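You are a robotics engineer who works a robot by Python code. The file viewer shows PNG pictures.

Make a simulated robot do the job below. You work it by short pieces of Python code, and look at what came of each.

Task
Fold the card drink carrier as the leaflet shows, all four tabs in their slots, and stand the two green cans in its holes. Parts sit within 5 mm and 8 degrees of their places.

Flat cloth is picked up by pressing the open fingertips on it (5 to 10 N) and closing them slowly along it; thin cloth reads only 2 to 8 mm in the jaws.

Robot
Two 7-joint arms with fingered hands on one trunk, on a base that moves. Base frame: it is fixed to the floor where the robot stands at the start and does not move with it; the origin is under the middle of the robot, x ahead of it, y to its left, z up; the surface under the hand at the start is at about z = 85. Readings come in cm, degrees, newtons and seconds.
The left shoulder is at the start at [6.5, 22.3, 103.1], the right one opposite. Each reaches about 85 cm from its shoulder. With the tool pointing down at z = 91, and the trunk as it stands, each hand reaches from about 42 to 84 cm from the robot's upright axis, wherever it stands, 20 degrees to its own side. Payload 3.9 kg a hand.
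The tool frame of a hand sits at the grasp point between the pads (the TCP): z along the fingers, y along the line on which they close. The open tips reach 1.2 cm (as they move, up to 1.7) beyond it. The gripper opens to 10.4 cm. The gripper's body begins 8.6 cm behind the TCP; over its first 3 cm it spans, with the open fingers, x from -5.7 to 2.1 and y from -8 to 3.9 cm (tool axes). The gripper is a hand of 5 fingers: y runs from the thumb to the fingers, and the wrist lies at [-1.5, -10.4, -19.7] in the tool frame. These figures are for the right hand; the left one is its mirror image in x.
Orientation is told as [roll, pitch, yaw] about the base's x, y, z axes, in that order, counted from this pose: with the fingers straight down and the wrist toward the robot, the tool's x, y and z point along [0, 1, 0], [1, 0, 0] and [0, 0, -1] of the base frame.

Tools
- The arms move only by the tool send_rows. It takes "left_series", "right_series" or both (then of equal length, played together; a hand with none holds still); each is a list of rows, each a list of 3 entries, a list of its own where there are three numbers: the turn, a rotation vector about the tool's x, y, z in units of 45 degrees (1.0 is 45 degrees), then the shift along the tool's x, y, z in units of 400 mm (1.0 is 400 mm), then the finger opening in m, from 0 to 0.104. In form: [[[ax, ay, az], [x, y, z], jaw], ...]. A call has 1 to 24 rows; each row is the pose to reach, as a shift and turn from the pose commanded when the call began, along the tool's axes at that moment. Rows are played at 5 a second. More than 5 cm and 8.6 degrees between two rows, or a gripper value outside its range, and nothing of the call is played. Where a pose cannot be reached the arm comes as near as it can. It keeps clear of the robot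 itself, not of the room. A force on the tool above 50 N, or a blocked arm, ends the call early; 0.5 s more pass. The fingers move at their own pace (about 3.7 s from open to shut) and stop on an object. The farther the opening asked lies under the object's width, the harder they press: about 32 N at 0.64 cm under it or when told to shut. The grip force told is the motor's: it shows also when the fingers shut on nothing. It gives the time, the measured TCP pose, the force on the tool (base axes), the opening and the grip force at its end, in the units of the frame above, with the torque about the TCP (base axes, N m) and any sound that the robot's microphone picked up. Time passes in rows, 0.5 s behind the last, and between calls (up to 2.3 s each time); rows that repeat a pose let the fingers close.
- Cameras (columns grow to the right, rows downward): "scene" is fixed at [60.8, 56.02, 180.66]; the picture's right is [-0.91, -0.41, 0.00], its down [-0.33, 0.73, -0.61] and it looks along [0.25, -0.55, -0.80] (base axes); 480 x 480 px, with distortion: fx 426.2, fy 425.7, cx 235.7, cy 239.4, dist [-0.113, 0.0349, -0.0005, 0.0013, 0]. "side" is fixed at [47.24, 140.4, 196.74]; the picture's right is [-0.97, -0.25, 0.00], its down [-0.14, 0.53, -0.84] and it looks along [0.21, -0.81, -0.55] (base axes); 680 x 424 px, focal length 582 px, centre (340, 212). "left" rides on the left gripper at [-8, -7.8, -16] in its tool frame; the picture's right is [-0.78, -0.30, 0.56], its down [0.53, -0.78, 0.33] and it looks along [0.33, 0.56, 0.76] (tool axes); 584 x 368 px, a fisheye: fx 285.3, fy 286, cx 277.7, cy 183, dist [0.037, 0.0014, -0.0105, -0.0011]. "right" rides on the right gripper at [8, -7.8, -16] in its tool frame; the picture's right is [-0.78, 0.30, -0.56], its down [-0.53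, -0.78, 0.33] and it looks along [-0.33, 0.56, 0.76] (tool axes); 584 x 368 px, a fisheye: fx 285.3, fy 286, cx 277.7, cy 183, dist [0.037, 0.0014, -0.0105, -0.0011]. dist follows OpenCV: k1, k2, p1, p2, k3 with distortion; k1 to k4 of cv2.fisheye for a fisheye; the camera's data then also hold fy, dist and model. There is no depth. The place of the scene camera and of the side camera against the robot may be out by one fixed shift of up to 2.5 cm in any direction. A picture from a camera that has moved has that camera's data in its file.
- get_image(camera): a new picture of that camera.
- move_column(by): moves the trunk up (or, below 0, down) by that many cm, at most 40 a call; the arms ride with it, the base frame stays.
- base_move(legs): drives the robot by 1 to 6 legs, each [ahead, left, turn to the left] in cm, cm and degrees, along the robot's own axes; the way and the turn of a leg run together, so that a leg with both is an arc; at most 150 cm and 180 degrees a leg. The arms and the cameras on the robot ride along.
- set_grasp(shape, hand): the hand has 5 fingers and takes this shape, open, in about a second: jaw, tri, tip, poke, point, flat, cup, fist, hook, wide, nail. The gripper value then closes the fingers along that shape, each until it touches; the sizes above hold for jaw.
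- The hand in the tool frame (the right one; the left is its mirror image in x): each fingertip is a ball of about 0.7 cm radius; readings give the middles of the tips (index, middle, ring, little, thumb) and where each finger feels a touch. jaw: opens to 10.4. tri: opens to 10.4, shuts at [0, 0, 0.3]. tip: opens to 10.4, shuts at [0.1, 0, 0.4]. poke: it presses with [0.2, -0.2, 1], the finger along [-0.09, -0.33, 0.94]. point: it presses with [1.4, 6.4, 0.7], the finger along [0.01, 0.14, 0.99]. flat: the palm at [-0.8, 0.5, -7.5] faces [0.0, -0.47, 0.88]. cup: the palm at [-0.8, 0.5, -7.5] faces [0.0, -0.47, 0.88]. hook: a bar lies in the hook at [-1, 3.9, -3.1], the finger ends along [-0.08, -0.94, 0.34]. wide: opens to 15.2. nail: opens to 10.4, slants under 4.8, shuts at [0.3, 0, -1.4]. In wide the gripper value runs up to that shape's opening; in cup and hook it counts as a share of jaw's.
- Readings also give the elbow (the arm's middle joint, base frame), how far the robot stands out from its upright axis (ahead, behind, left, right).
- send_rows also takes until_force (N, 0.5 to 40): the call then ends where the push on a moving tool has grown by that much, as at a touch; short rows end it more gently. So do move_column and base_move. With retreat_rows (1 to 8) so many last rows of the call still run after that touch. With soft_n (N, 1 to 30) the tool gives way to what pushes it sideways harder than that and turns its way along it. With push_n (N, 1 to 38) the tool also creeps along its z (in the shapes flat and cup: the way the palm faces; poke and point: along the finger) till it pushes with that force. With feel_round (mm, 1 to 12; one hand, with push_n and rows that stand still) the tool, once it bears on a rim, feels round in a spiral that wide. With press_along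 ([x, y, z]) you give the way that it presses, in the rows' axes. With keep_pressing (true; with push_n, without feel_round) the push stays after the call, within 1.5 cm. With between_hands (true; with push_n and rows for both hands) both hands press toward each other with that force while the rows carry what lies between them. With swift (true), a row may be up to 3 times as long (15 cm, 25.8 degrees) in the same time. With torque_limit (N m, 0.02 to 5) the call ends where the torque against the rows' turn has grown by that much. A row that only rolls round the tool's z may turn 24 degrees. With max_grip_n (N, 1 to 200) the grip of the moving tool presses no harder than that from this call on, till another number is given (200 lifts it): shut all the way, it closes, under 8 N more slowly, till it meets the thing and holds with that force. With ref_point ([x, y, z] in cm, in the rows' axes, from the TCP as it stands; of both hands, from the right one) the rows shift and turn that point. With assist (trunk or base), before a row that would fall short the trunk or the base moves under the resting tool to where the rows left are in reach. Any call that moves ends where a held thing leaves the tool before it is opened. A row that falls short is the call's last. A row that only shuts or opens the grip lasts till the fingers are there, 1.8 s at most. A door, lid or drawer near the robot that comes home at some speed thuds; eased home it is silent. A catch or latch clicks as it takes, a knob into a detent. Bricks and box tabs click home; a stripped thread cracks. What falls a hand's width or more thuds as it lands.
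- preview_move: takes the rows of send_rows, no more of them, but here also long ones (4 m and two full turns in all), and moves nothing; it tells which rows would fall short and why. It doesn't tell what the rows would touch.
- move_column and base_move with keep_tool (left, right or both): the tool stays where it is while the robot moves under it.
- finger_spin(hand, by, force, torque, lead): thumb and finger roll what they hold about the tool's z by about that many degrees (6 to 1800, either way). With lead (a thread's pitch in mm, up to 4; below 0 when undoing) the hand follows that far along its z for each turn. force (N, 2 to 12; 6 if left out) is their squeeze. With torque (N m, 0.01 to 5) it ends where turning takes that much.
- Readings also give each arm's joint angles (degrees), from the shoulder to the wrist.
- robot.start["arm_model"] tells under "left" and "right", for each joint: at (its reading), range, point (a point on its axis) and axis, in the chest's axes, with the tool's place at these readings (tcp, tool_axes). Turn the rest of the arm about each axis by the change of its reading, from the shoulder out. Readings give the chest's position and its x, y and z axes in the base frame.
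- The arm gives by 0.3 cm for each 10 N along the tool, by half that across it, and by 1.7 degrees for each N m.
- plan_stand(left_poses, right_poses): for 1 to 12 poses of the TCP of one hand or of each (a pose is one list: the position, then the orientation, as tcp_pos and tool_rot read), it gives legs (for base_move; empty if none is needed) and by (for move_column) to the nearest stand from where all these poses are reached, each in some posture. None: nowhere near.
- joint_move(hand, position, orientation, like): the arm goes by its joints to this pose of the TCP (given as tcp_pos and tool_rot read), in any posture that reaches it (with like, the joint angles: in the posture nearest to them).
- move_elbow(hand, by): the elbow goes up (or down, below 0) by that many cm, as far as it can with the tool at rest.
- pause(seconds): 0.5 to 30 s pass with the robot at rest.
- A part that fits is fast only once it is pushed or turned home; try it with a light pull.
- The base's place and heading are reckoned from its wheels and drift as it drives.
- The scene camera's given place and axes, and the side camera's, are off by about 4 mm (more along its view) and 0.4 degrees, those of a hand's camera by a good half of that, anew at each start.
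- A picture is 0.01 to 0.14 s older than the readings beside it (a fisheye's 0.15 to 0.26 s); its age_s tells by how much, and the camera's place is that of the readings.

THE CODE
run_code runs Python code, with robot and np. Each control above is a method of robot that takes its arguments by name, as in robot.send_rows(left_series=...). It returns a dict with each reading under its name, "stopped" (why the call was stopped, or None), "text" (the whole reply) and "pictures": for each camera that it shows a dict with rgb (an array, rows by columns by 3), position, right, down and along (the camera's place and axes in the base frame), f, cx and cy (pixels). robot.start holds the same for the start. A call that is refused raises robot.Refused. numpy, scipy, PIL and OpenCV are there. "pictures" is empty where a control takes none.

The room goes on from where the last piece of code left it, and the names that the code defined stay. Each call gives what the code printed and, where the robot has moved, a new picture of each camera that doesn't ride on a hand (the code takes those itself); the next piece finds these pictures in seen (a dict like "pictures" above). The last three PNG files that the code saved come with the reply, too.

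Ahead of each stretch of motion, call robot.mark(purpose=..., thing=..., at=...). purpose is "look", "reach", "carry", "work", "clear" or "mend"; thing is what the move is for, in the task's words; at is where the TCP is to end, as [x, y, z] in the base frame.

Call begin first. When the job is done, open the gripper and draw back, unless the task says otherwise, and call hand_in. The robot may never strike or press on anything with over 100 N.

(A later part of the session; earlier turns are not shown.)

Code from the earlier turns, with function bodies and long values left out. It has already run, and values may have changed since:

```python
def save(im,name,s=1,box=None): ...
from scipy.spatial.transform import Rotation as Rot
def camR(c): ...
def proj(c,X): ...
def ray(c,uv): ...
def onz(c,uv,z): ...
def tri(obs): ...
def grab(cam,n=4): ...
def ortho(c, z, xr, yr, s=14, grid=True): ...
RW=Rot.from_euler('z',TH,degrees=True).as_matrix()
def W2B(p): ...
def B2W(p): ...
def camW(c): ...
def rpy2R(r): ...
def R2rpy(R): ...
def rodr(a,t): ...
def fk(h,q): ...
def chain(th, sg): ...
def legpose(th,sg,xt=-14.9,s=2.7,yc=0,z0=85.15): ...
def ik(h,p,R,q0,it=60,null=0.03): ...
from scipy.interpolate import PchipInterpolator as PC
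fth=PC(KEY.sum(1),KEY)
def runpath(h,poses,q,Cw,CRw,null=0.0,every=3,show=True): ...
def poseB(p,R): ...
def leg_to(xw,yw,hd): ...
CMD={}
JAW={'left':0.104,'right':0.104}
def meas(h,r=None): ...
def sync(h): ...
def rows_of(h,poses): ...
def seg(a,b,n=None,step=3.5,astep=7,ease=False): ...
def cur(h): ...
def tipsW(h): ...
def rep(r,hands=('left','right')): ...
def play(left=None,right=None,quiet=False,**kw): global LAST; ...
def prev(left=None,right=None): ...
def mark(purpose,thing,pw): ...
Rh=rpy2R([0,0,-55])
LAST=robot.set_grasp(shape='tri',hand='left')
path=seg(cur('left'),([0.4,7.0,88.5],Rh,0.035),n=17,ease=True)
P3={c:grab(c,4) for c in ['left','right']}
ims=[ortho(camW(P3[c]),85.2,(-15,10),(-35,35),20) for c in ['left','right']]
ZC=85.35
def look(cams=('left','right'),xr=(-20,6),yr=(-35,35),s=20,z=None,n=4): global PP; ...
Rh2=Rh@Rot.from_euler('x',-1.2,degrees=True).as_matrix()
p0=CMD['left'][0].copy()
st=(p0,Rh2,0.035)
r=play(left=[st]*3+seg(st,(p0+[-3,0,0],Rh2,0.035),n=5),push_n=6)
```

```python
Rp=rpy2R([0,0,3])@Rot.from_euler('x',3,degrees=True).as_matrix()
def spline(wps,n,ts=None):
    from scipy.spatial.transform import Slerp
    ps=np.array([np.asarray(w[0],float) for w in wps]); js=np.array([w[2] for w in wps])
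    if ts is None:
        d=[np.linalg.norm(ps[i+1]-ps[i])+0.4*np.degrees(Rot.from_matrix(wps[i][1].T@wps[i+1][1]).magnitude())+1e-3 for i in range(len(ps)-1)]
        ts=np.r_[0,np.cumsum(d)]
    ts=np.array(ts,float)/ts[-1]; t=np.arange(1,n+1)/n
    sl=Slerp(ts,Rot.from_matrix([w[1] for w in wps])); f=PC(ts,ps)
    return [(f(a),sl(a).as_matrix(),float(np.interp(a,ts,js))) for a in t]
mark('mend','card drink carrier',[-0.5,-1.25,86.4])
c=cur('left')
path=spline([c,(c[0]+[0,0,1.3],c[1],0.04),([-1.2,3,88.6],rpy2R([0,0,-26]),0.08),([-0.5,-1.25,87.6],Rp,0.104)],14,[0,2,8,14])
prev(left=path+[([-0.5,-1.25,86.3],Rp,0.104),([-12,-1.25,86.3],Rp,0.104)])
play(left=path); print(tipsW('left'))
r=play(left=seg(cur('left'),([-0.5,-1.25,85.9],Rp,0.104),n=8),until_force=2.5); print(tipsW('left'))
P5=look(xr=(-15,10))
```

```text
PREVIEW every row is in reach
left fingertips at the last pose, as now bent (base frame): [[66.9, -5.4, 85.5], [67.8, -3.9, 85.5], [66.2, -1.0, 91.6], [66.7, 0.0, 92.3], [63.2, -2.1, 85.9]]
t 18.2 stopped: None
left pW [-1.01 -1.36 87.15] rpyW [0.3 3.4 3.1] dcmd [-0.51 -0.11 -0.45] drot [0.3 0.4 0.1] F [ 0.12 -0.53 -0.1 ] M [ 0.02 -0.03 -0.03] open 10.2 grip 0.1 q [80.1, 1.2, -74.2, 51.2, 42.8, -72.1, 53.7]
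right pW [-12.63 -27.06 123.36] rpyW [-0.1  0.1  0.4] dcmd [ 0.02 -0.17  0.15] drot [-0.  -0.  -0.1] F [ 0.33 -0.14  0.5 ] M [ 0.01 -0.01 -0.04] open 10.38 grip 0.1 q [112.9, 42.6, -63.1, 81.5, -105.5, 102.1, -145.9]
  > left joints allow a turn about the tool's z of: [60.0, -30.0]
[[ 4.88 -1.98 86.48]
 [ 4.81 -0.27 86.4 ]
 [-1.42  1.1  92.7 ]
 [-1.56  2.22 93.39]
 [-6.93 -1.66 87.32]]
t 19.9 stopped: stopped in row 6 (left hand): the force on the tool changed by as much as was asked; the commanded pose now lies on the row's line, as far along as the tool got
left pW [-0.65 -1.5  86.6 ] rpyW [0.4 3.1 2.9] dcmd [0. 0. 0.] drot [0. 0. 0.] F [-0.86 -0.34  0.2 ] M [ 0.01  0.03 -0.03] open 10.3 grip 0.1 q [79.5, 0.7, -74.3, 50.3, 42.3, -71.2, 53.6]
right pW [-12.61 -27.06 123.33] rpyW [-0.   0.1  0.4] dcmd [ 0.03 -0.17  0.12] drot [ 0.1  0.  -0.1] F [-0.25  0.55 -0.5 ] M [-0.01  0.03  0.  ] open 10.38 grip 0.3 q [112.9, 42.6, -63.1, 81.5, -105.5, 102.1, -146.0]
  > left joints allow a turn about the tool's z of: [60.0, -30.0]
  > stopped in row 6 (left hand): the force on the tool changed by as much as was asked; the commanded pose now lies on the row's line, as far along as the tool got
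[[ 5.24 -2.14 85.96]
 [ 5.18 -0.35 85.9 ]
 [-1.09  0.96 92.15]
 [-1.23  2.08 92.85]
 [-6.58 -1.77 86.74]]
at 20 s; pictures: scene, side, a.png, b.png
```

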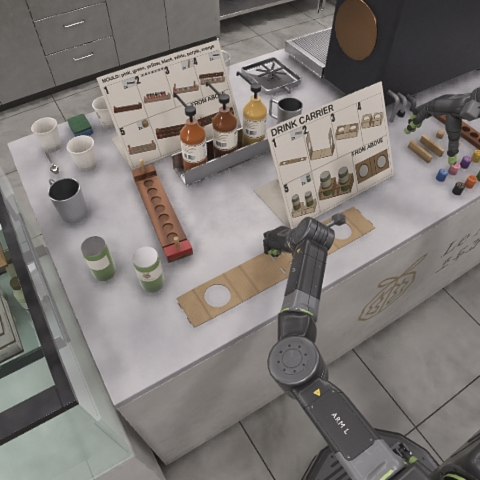

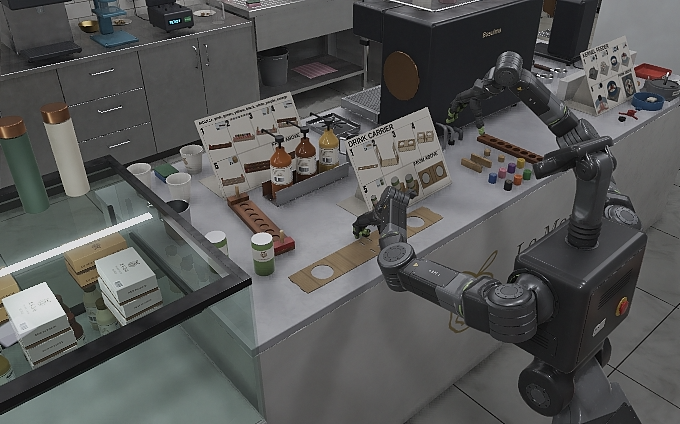

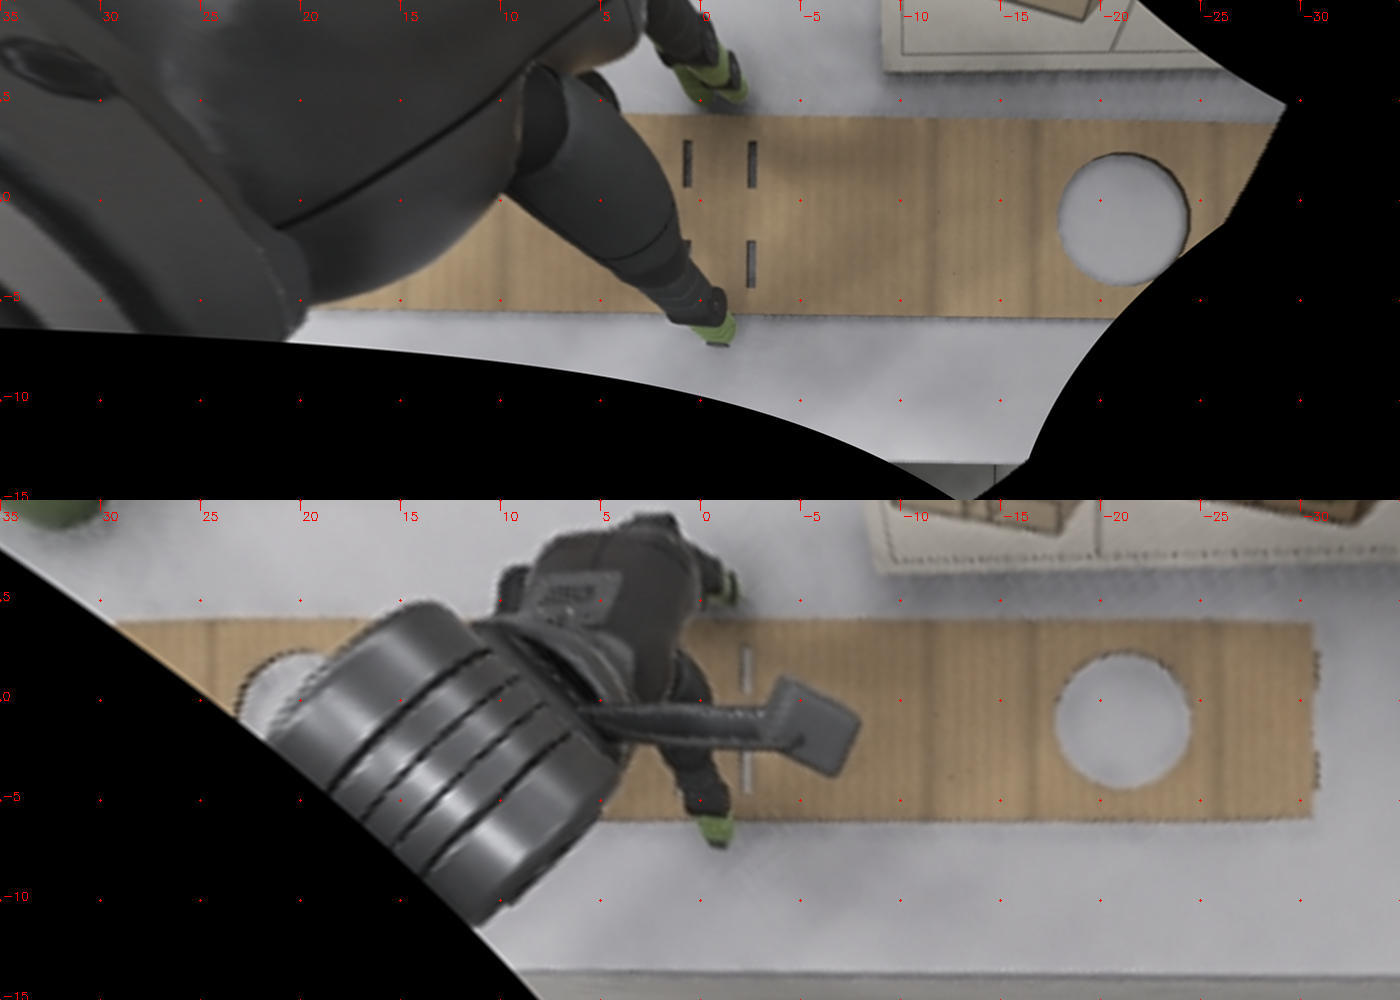

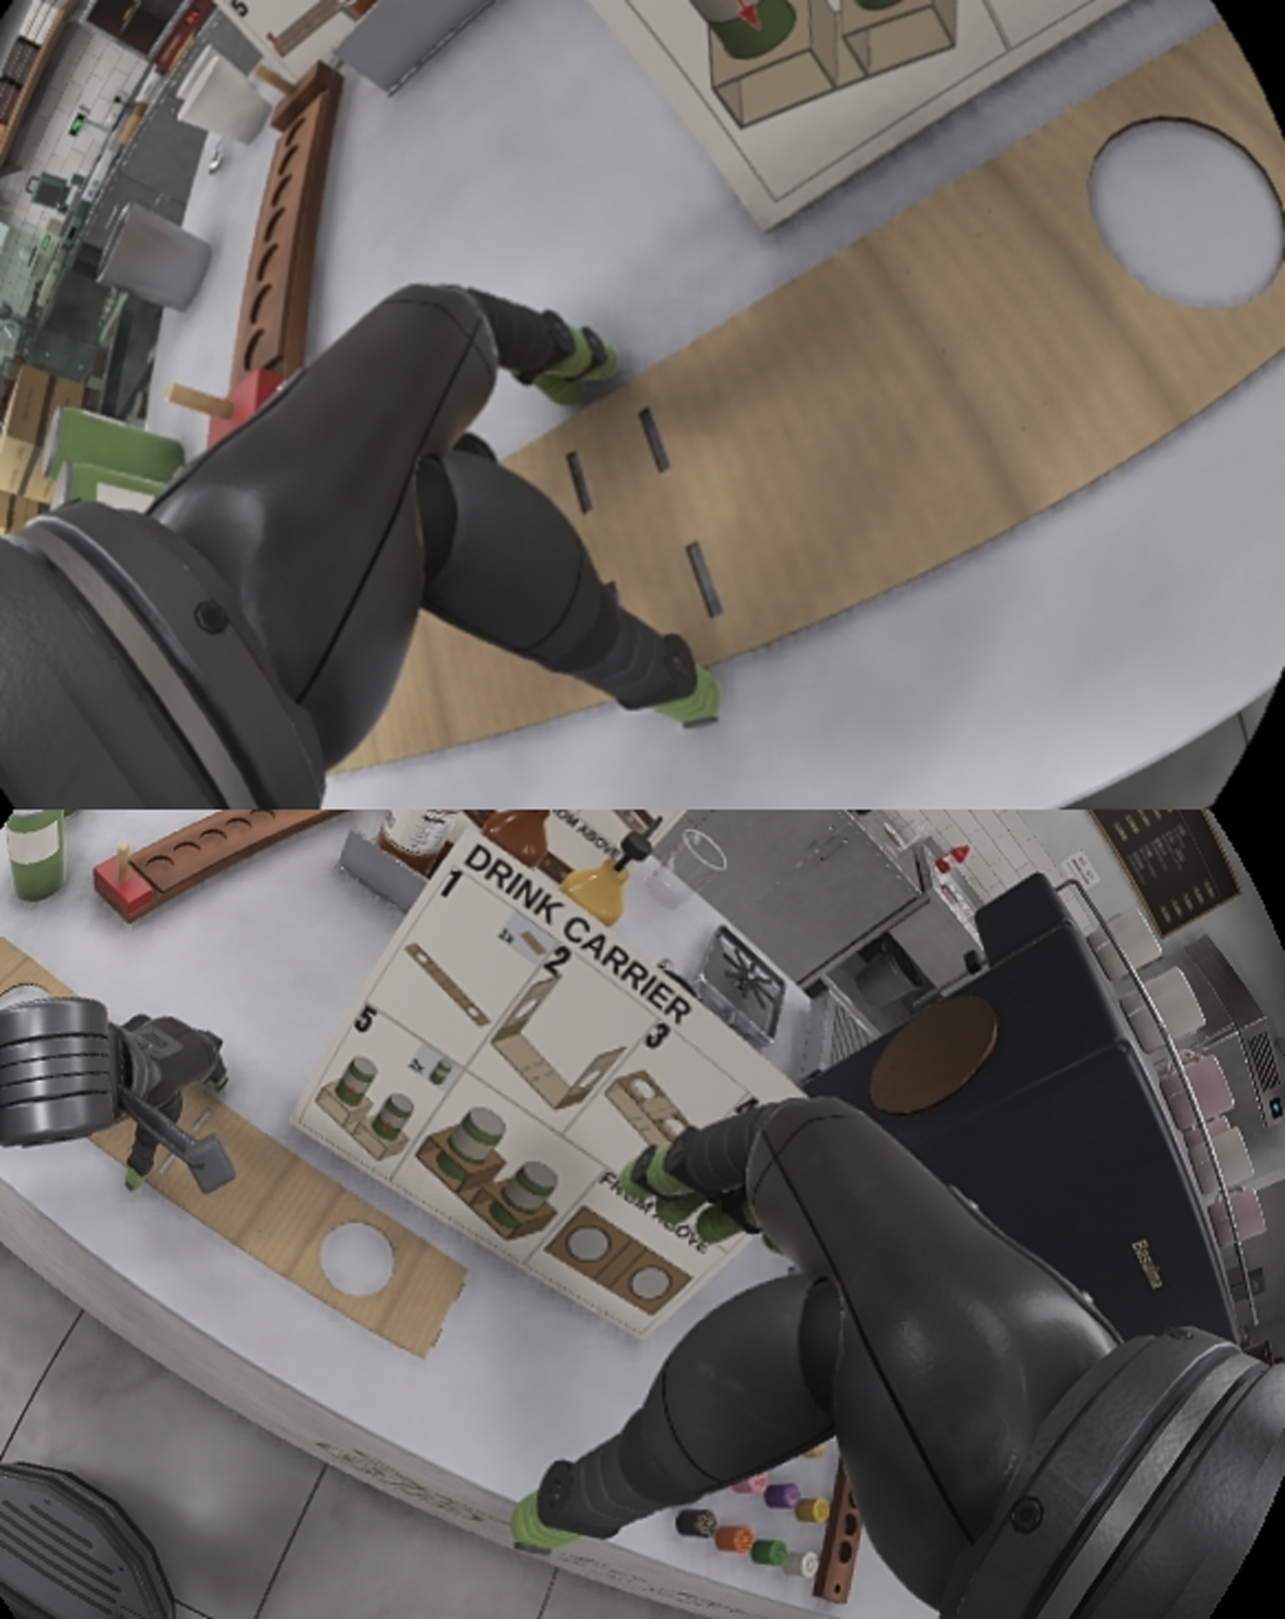

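```python
def getcmd(h):
    def tp(sh):
        r=robot.preview_move(**{h+'_series':[[[0,0,0],[v/40 for v in sh],JAW[h]]]})
        return B2W(np.array(r[h+' fingertips at the last pose, as now bent (base frame)']))
    T0=tp([0,0,0]); D=60
    A=np.array([(tp(D*e)-T0).mean(0)/D for e in np.eye(3)]).T
    return T0,A
T0,A=getcmd('left'); print(T0-tipsW('left')); print(A); print(meas('left')[1])
mark('work','card drink carrier',[-11.3,-1.2,86.5])
c=cur('left')
r=play(left=[c]*2+seg(c,(c[0]+[-2.5,0.3,0],c[1],0.104),n=5),push_n=2,press_along=[float(v) for v in c[1].T@np.array([0,0,-1.])]); print(tipsW('left'))
P5=look(xr=(-15,10))
```

```text
[[-0.04  0.35  0.04]
 [-0.07  0.31  0.  ]
 [-0.12  0.28 -0.05]
 [-0.1   0.41 -0.05]
 [ 0.02  0.22 -0.04]]
[[-0.05  1.   -0.06]
 [ 1.    0.05 -0.  ]
 [ 0.   -0.06 -1.  ]]
[[-0.05  1.   -0.05]
 [ 1.    0.05  0.  ]
 [ 0.01 -0.05 -1.  ]]
t 21.8 stopped: None
left pW [-3.14 -0.93 86.52] rpyW [0.1 2.9 2.9] dcmd [0. 0. 0.] drot [0. 0. 0.] F [1.24 1.2  3.4 ] M [ 0.06 -0.23  0.01] open 10.37 grip 0.0 q [77.6, 5.3, -74.5, 61.4, 40.5, -75.1, 58.5]
right pW [-12.64 -27.07 123.36] rpyW [-0.   0.1  0.4] dcmd [ 0.   -0.18  0.15] drot [ 0.1  0.  -0.1] F [-0.78  0.08  0.3 ] M [-0.03 -0.02 -0.02] open 10.38 grip 0.0 q [112.9, 42.6, -63.1, 81.5, -105.5, 102.1, -146.0]
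  > left_touch: [-, [1.03, 6.23, 1.14], -, -, -]
  > left joints allow a turn about the tool's z of: [80.0, -50.0]
[[ 2.75 -1.57 85.9 ]
 [ 2.78  0.31 85.8 ]
 [-3.6   1.55 92.06]
 [-3.74  2.68 92.75]
 [-9.07 -1.21 86.64]]
at 22 s; pictures: scene, side, a.png, b.png
```

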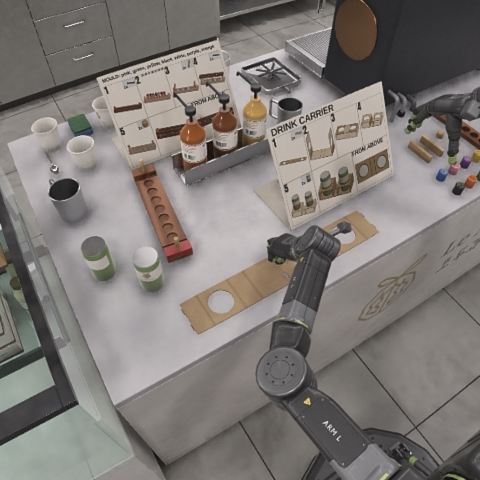

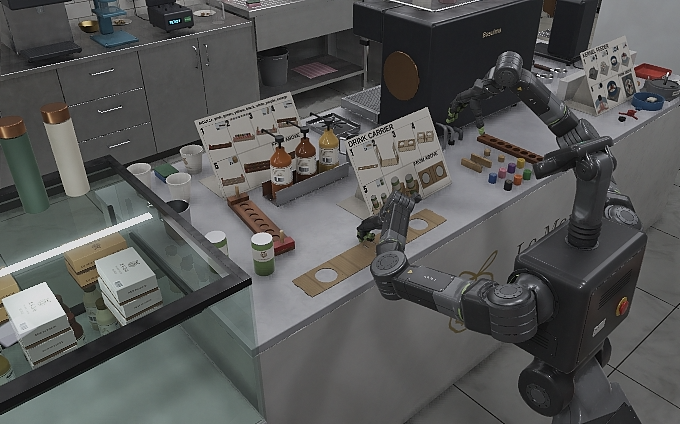

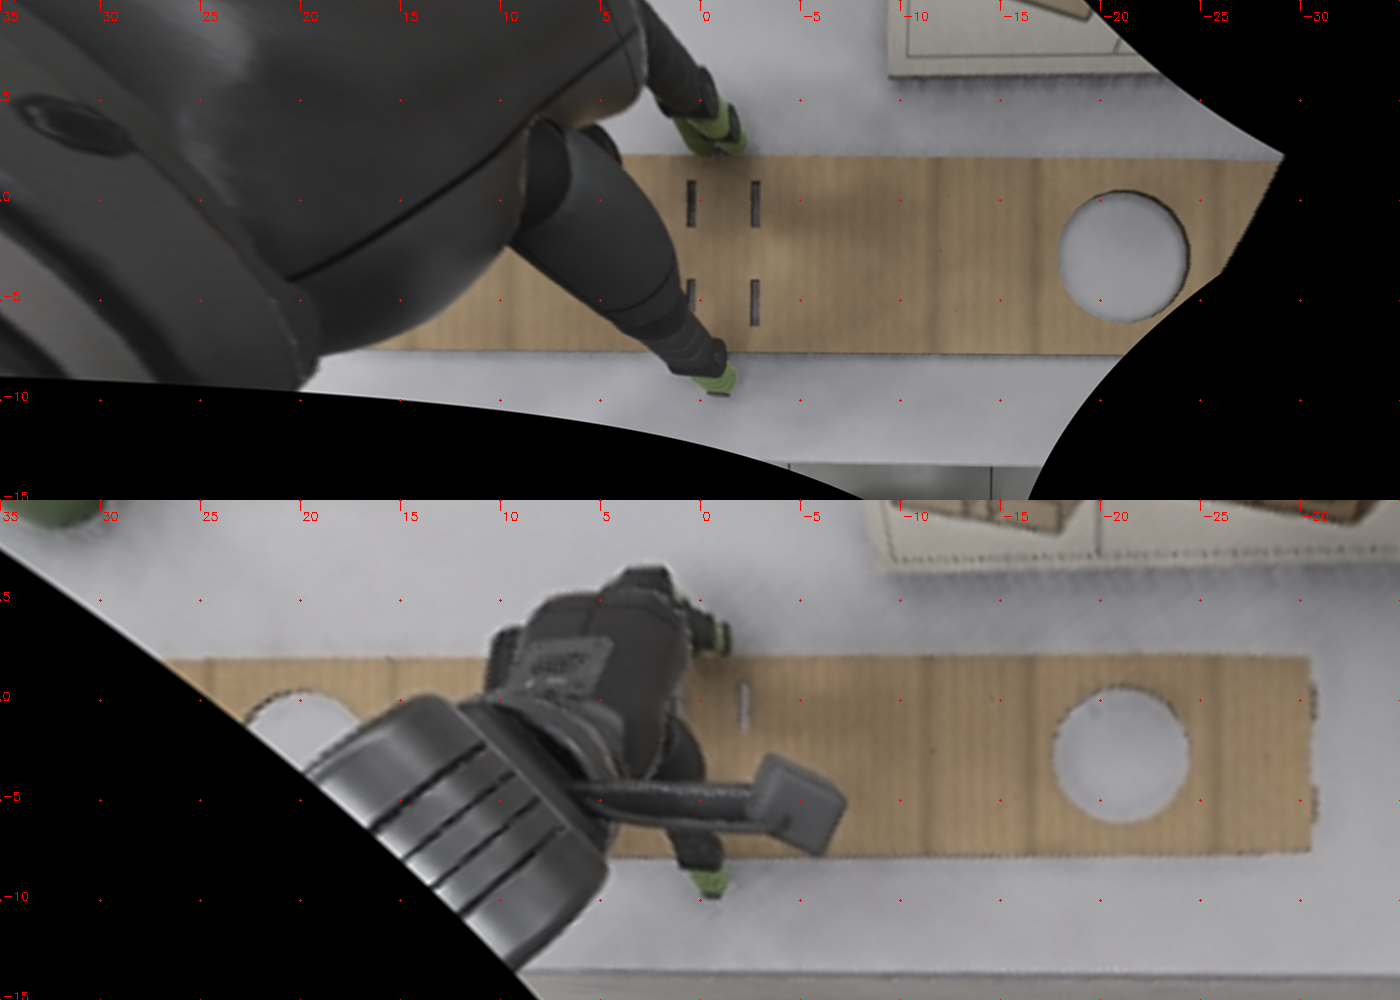

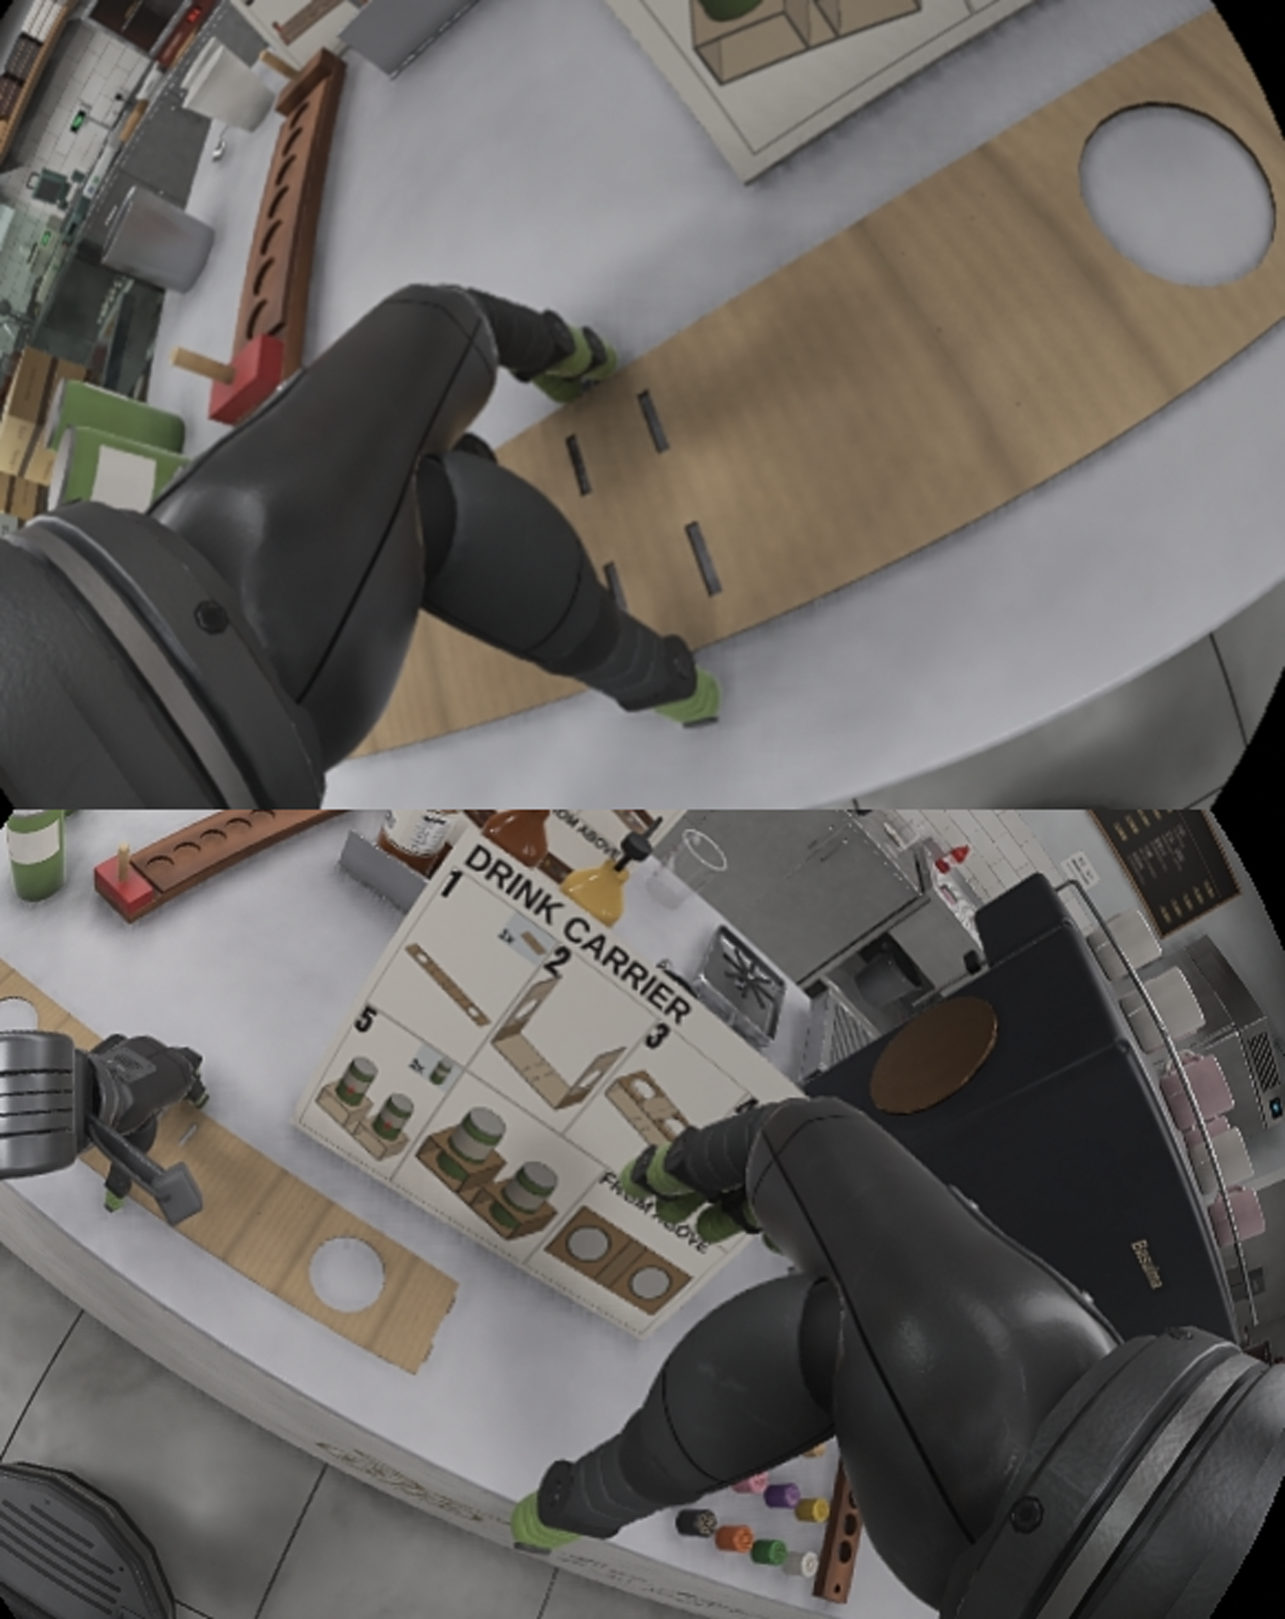

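```python
def sync(h):
    def tp(sh):
        r=robot.preview_move(**{h+'_series':[[[0,0,0],[float(v)/40 for v in sh],JAW[h]]]})
        return B2W(np.array(r[h+' fingertips at the last pose, as now bent (base frame)']))
    T0=tp([0,0,0]); D=60
    ex=(tp([D,0,0])-T0).mean(0)/D; ez=-(tp([0,0,-D])-T0).mean(0)/D
    U,_,Vt=np.linalg.svd(np.array([ex,np.cross(ez,ex),ez]).T); R=U@Vt
    p=(T0-np.array(LAST[h+'_fingertips'])@R.T).mean(0); CMD[h]=(p,R)
sync('left'); sync('right'); rep(LAST)
c=cur('left')
r=play(left=seg(c,([-11.45,-1.0,c[0][2]],c[1],0.104),n=12),push_n=2,press_along=[float(v) for v in c[1].T@np.array([0,0,-1.])]); print(tipsW('left'))
P5=look(cams=('left','right','scene'))
```

```text
t 21.8 stopped: None
left pW [-3.14 -0.93 86.52] rpyW [0.1 2.9 2.9] dcmd [0.14 0.03 0.16] drot [ 0.  -0.3 -0.1] F [1.24 1.2  3.4 ] M [ 0.06 -0.23  0.01] open 10.37 grip 0.0 q [77.6, 5.3, -74.5, 61.4, 40.5, -75.1, 58.5]
right pW [-12.64 -27.07 123.36] rpyW [-0.   0.1  0.4] dcmd [ 0.15 -0.14 -0.03] drot [ 0.1  0.1 -0. ] F [-0.78  0.08  0.3 ] M [-0.03 -0.02 -0.02] open 10.38 grip 0.0 q [112.9, 42.6, -63.1, 81.5, -105.5, 102.1, -146.0]
  > left_touch: [-, [1.03, 6.23, 1.14], -, -, -]
  > left joints allow a turn about the tool's z of: [80.0, -50.0]
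t 24.8 stopped: None
left pW [-11.28  -1.07  86.52] rpyW [0.1 2.9 2.9] dcmd [ 0.13 -0.09  0.12] drot [ 0.  -0.3 -0.1] F [1.05 0.23 3.2 ] M [ 0.02 -0.24 -0.03] open 10.37 grip 0.1 q [73.3, 12.9, -74.8, 85.8, 36.9, -86.6, 69.8]
right pW [-12.64 -27.07 123.36] rpyW [-0.   0.1  0.4] dcmd [ 0.16 -0.15 -0.03] drot [ 0.1  0.1 -0. ] F [-1.05 -0.23  0.  ] M [-0.02 -0.03 -0.02] open 10.38 grip 0.1 q [112.9, 42.6, -63.1, 81.4, -105.5, 102.1, -146.0]
  > left_touch: [[-0.85, 5.61, 0.91], [1.01, 6.15, 1.16], -, -, -]
  > left joints allow a turn about the tool's z of: [120.0, -90.0]
[[ -5.39  -1.71  85.9 ]
 [ -5.36   0.17  85.8 ]
 [-11.74   1.41  92.06]
 [-11.88   2.54  92.75]
 [-17.21  -1.35  86.64]]
at 25 s; pictures: scene, side, a.png, b.png
```

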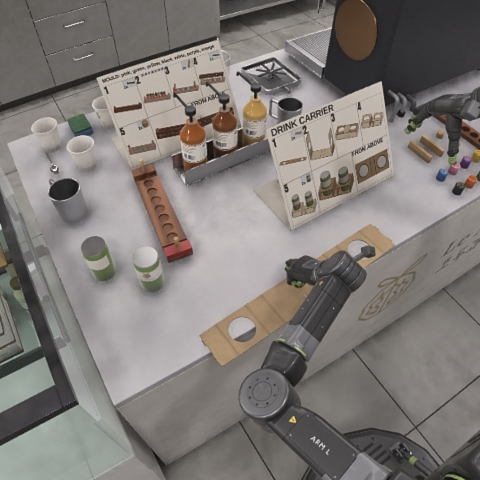

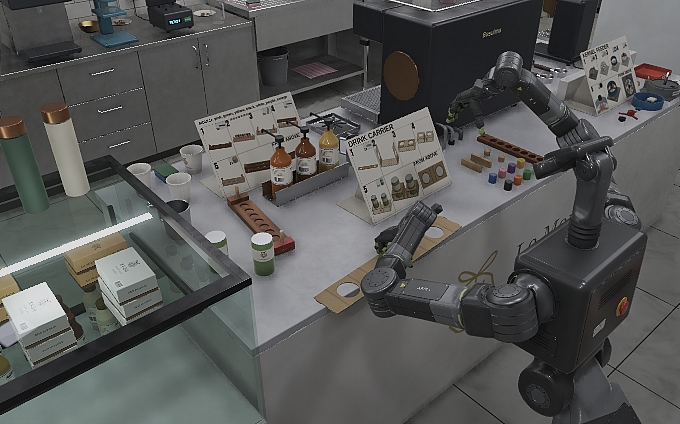

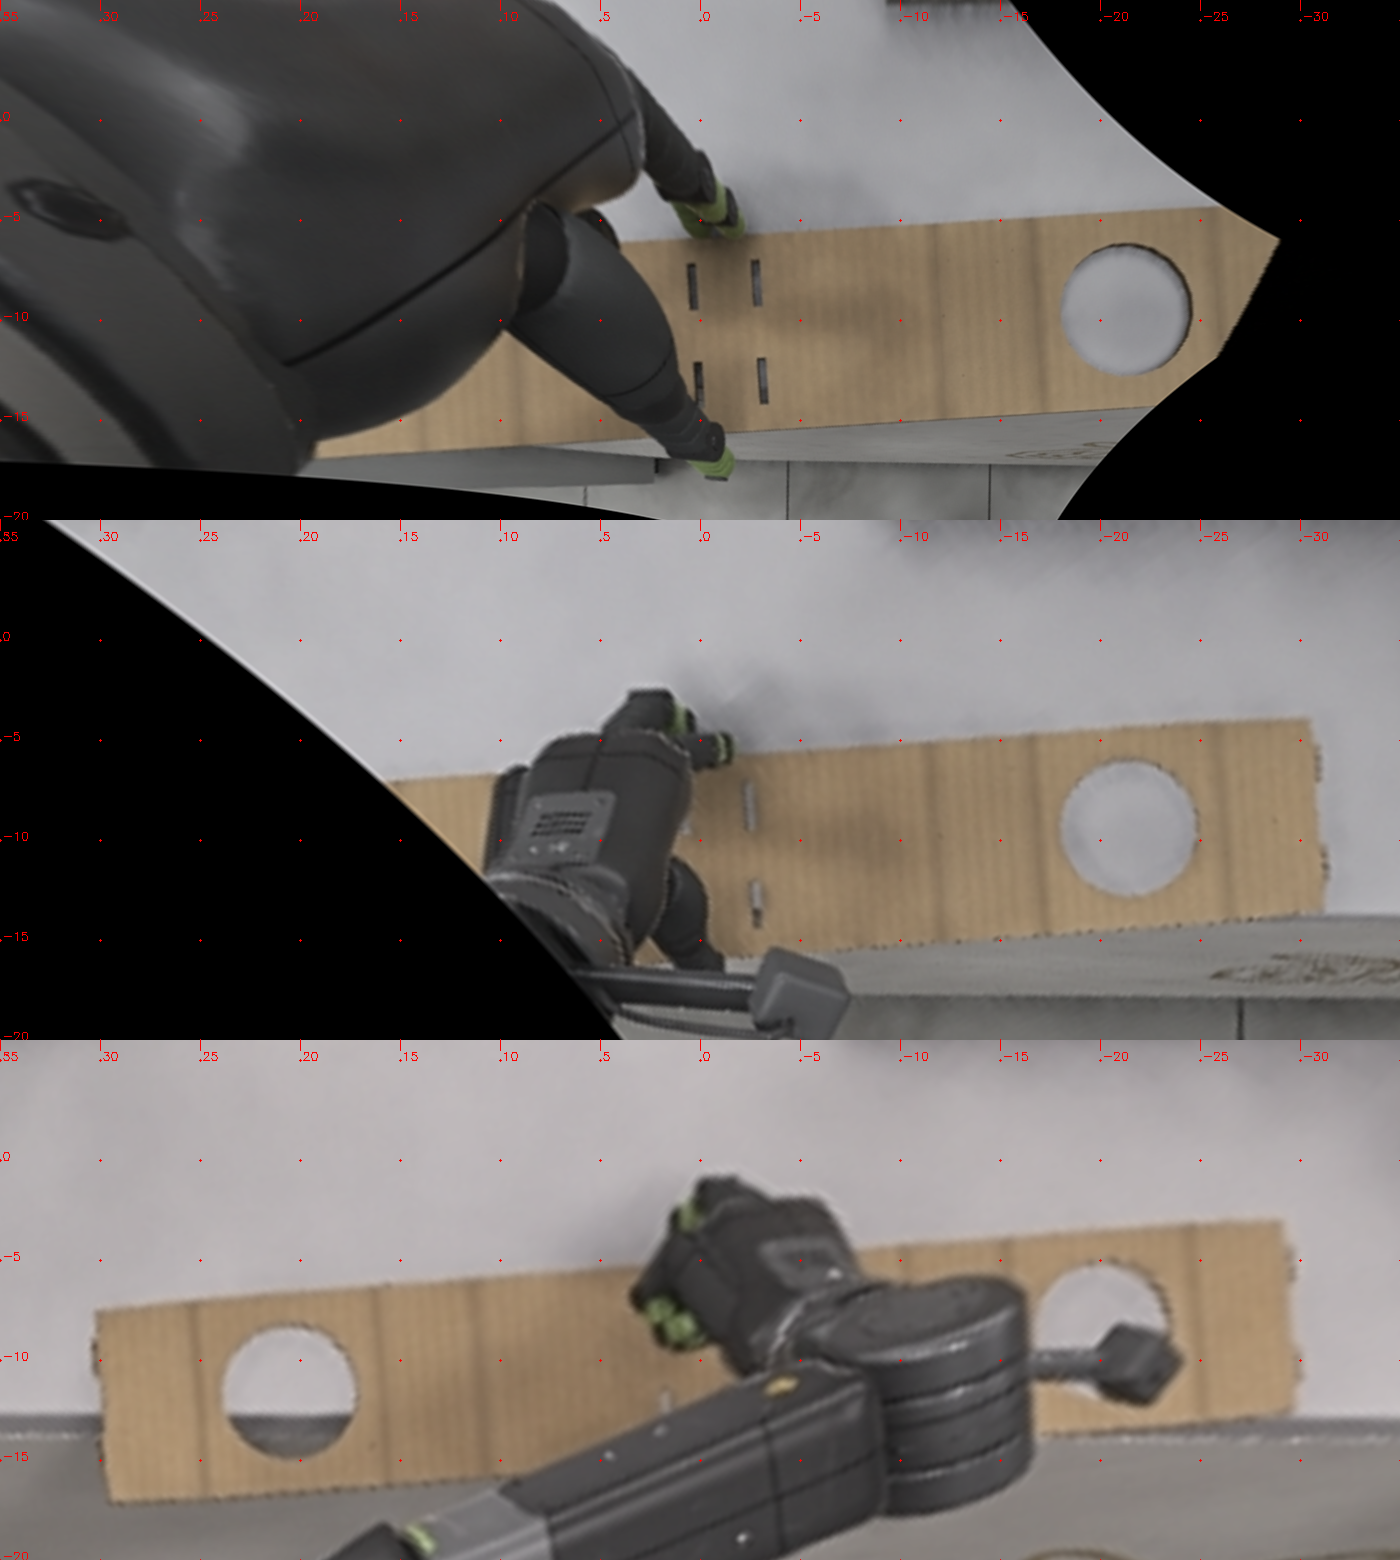

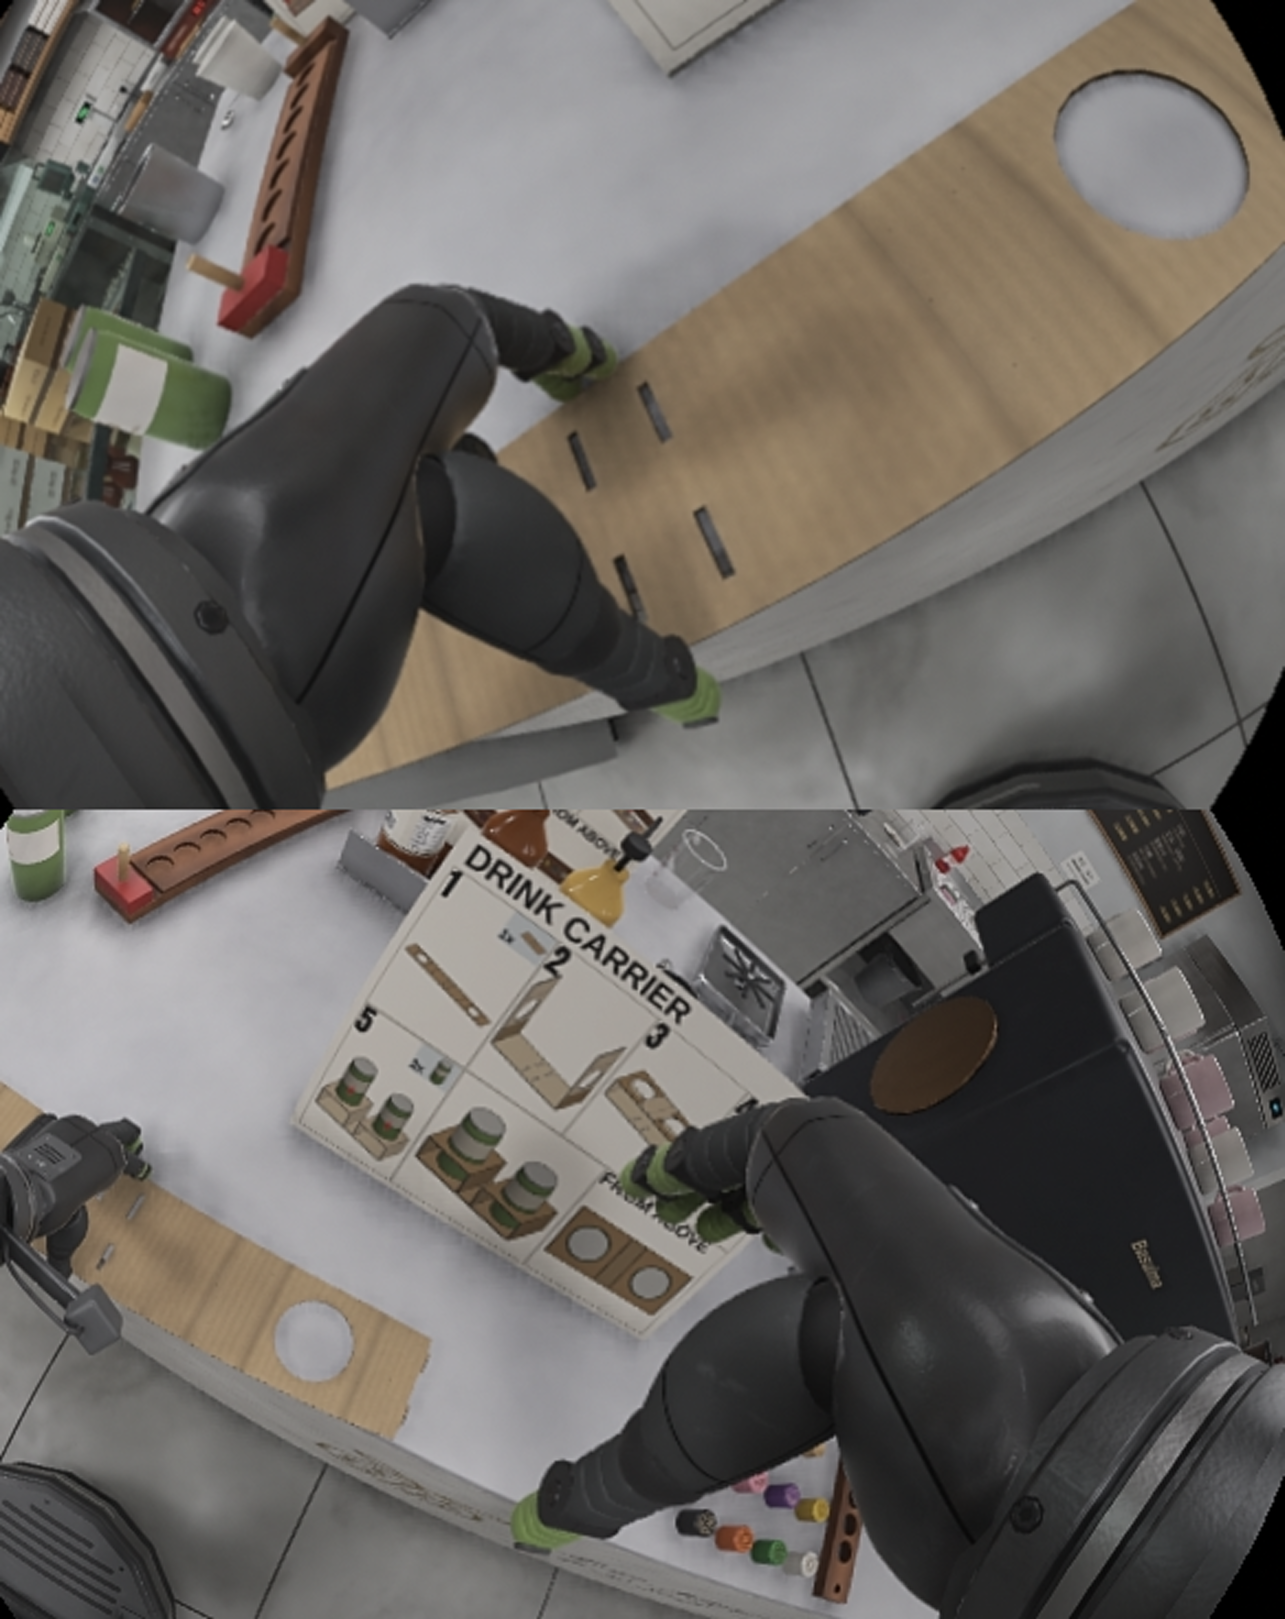

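```python
L1,L2,L3,C1=5.12,9.18,4.8,10.78
CARD=dict(x=-10.9,y=-1.3,yaw=4.2,z=85.2)
def Rz(a): return Rot.from_euler('z',a,degrees=True).as_matrix()
def C2W(p,R=None,card=None):
    c=card or CARD; Q=Rz(c['yaw']); pw=np.asarray(p,float)@Q.T+np.array([c['x'],c['y'],c['z']])
    return pw if R is None else (pw,Q@R)
def legW(th,sg,xt=-4.05,s=2.7,card=None): return C2W(*legpose(th,sg,xt=xt,s=s,yc=0,z0=0),card=card)
def chestW(): return B2W(LAST['chest position']), RW.T@np.array(LAST['chest axes']).T
def fkW(h,q):
    Cw,CRw=chestW(); p,R,pts,_=fk(h,q); return CRw@p+Cw,CRw@R,pts@CRw.T+Cw
def ikW(h,p,R,q0,**k):
    Cw,CRw=chestW(); return ik(h,CRw.T@(np.asarray(p)-Cw),CRw.T@R,q0,**k)
pp,Rpre=legW([0,0,0],1,xt=-8.5)
qg,e1,e2=ikW('left',pp,Rpre,[7,-6,12,119,6,-70,166],null=0); print(pp,qg,e1,e2)
c=cur('left')
qs,_,_=ikW('left',c[0]+[0,2,5],c[1],LAST['left_joint angles'],null=0)
for t in np.linspace(0,1,7):
    p,R,pts=fkW('left',qs+(qg-qs)*t); print(p,R[:,2],R[:,1],pts[3])
mid=[fkW('left',qs+(qg-qs)*t) for t in (0.33,0.66)]
wp=[c,(c[0]+[0.3,1,4],c[1],0.104),([-14,11,93],mid[0][1],0.085),([-20,22,90],mid[1][1],0.06),(pp,Rpre,0.04)]
pathL=spline(wp,24)
print(max(np.degrees(Rot.from_matrix(a[1].T@b[1]).magnitude()) for a,b in zip(pathL[:-1],pathL[1:])))
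prev(left=pathL)
prev(left=wp[1:]+[legW(fth(a),1)+(0.04,) for a in range(0,271,15)])
# right hand flip
Rhr=rpy2R([0,0,55]); qr0=np.array(LAST['right_joint angles'])
for zt in (96,110):
  qr,e1,e2=ikW('right',[-10,-12,zt],Rhr,[70,30,-62,80,73,-70,-13],null=0); print(qr,e1,e2)
  for t in np.linspace(0,1,7): print(fkW('right',qr0+(qr-qr0)*t)[0])
```

```text
[-21.41  25.78  85.2 ] [ -4.15 -11.75   8.88 131.21  -0.83 -68.96 168.09] 2.5618982671915014e-14 1.2361306235082166e-14
[-11.41   1.03  91.4 ] [-0.06 -0.   -1.  ] [ 1.    0.05 -0.06] [-33.53  28.79 105.43]
[-14.56  -7.08  92.02] [-0.04 -0.44 -0.9 ] [ 0.98  0.18 -0.13] [-35.81  26.41  98.56]
[-15.74 -10.31  94.89] [ 0.05 -0.79 -0.62] [ 0.89  0.31 -0.33] [-39.79  24.1   92.37]
[-14.71  -7.76  97.16] [ 0.28 -0.92 -0.26] [ 0.7   0.38 -0.6 ] [-45.24  21.84  87.29]
[-13.27   0.28  96.3 ] [ 0.61 -0.79  0.01] [ 0.44  0.32 -0.84] [-51.85  19.62  83.67]
[-14.58  12.27  91.66] [ 0.9  -0.42  0.09] [ 0.17  0.17 -0.97] [-59.21  17.45  81.79]
[-21.41  25.79  85.2 ] [1.   0.07 0.  ] [-0. -0. -1.] [-66.85  15.29  81.81]
9.242774818581601
PREVIEW every row is in reach
left fingertips at the last pose, as now bent (base frame): [[73.5, 24.8, 79.3], [72.7, 23.2, 79.2], [66.8, 24.7, 85.9], [65.6, 24.0, 86.0], [73.0, 24.0, 91.1]]
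PREVIEW every row is in reach
left fingertips at the last pose, as now bent (base frame): [[60.8, -6.1, 88.2], [60.8, -6.2, 90.0], [59.1, 2.5, 91.6], [58.5, 3.0, 92.8], [66.6, 4.2, 89.1]]
[ 75.1   33.78 -56.64  84.39  78.67 -73.9  -11.63] 3.801569647349491e-14 2.8587390204645044e-14
[-12.99 -26.96 123.38]
[-14.03 -10.12 126.27]
[-14.94  -4.13 137.34]
[ -6.85  -9.85 143.23]
[  4.3  -16.88 132.68]
[  4.58 -16.76 111.35]
[-10. -12.  96.]
[ 90.41  29.35 -52.89  76.93  84.5  -87.19  -9.81] 2.5790710265693592e-14 2.2369050881858475e-14
[-12.99 -26.96 123.38]
[-14.26  -9.45 129.9 ]
[-16.    -4.78 144.7 ]
[ -8.25 -12.74 152.69]
[  3.27 -19.94 143.04]
[  4.01 -17.74 123.18]
[-10.   -11.99 110.  ]
at 25 s; pictures: scene, side
```

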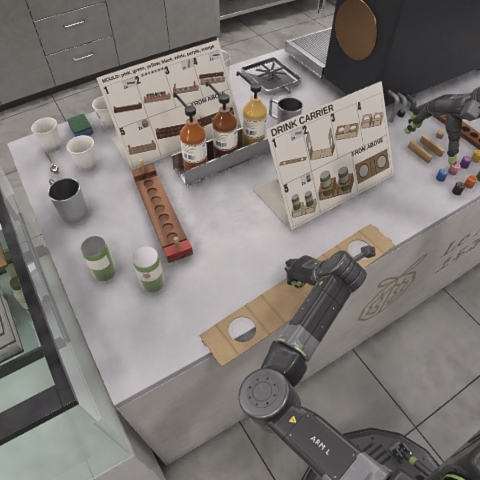

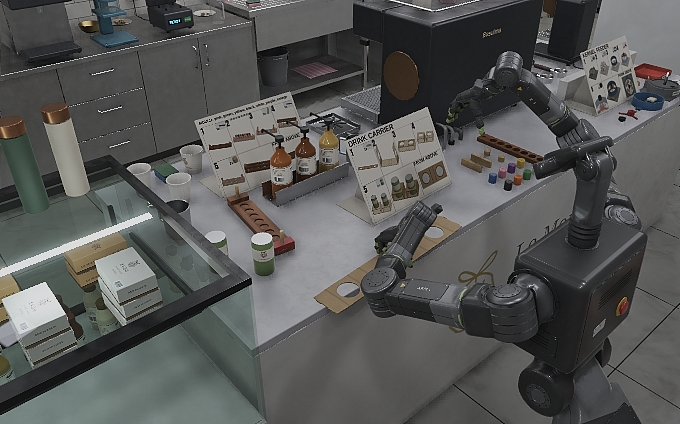

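```python
def handpts(h,j):
    o=j*50
    P_=np.array([[.9,o+.75,.4,.8],[-.9,o+.75,.4,.8],[.9,o*.75+2.6,-1,.9],[-.9,o*.75+2.6,-1,.9],[1,o*.45+4,-3.3,1],[-1,o*.45+4.2,-3.3,1],[1.2,2.8,-8.6,1.3],[-4.7,2.5,-8.6,1.3],[-3,2.5,-4,1],[-4.5,1.5,-4.5,1],[0,-o-.75,.3,.9],[0,-o*.7-2.5,-2,1.1],[0,-5,-8,2],[8,-7.8,-16,2.5],[-1.5,-10.4,-19.7,5]])
    if h=='left': P_[:,0]*=-1
    return P_
def clear_counter(h,path,xe=-18,zt=85.4):
    out=[]
    for p,R,j in path:
        H=handpts(h,j); X=H[:,:3]@R.T+p
        d=np.hypot(np.maximum(xe-X[:,0],0),np.maximum(X[:,2]-zt,0))-H[:,3]; out.append(d.min())
    return np.array(out)
c=cur('left'); c1=(c[0]+[0.3,0,1.5],c[1],0.104)
rv=Rot.from_matrix(c[1].T@Rpre).as_rotvec(); Rm=c[1]@Rot.from_rotvec(rv/2).as_matrix(); print(np.degrees(np.linalg.norm(rv)),Rm[:,2])
if Rm[1,2]>0:
    rv=rv/np.linalg.norm(rv)*(np.linalg.norm(rv)-2*np.pi)
Rt=lambda t:c[1]@Rot.from_rotvec(rv*t).as_matrix()
pp,Rpre=legW([0,0,0],1,xt=-7.6)
wp=[c1,([-12,3,92],Rt(.2),0.09),([-17,13,92.5],Rt(.55),0.065),([-21,22,88.5],Rt(.82),0.045),(pp,Rpre,0.035)]
pathL=[c1]+spline(wp,23,[0,.2,.55,.82,1])
cl=clear_counter('left',pathL); print(cl)
pr=prev(left=pathL)
if cl.min()>0.9 and 'every row is in reach' in pr:
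    mark('reach','left end flap of the card drink carrier',legW([0,0,0],1)[0])
    play(left=pathL); print(LAST['chest position'],LAST['left_fingertips'])
    P6=look(cams=('left','right','scene'),xr=(-24,0))
```

```text
179.10559529687967 [ 0.42  0.75 -0.5 ]
[0.97 2.08 3.09 3.87 4.29 4.28 4.16 4.01 3.85 3.68 3.51 3.35 3.19 2.86 2.29 1.72 1.65 1.63 1.48 1.45 1.53 1.6  1.57 1.25]
PREVIEW every row is in reach
left fingertips at the last pose, as now bent (base frame): [[74.3, 24.3, 79.3], [73.5, 22.7, 79.2], [67.6, 24.3, 85.9], [66.4, 23.6, 86.0], [73.7, 23.6, 91.1]]
t 30.1 stopped: None
left pW [-20.37  25.81  85.25] rpyW [-88.3  89.7  95.9] dcmd [ 0.14 -0.04  0.05] drot [ 0.3  0.  -0. ] F [ 1.23 -1.1  -0.1 ] M [0.01 0.02 0.02] open 3.3 grip 0.0 q [-3.1, -7.7, 6.8, 129.8, -1.2, -69.1, 172.5]
right pW [-12.62 -27.09 123.32] rpyW [-0.   0.1  0.4] dcmd [ 0.18 -0.16 -0.07] drot [ 0.1  0.1 -0. ] F [-0.7   0.85  0.1 ] M [-0.02 -0.01  0.04] open 10.38 grip 0.0 q [112.8, 42.6, -63.2, 81.2, -105.6, 101.9, -146.2]
  > left joints allow a turn about the tool's z of: [330.0, 0.0]
[19.27, 28.56, 114.26] [[-0.79, 2.45, 0.44], [0.86, 2.5, 0.33], [2.51, -0.61, -5.51], [3.56, -0.75, -6.2], [0.0, -2.53, 0.26]]
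at 30 s; pictures: scene, side, a.png, b.png
```

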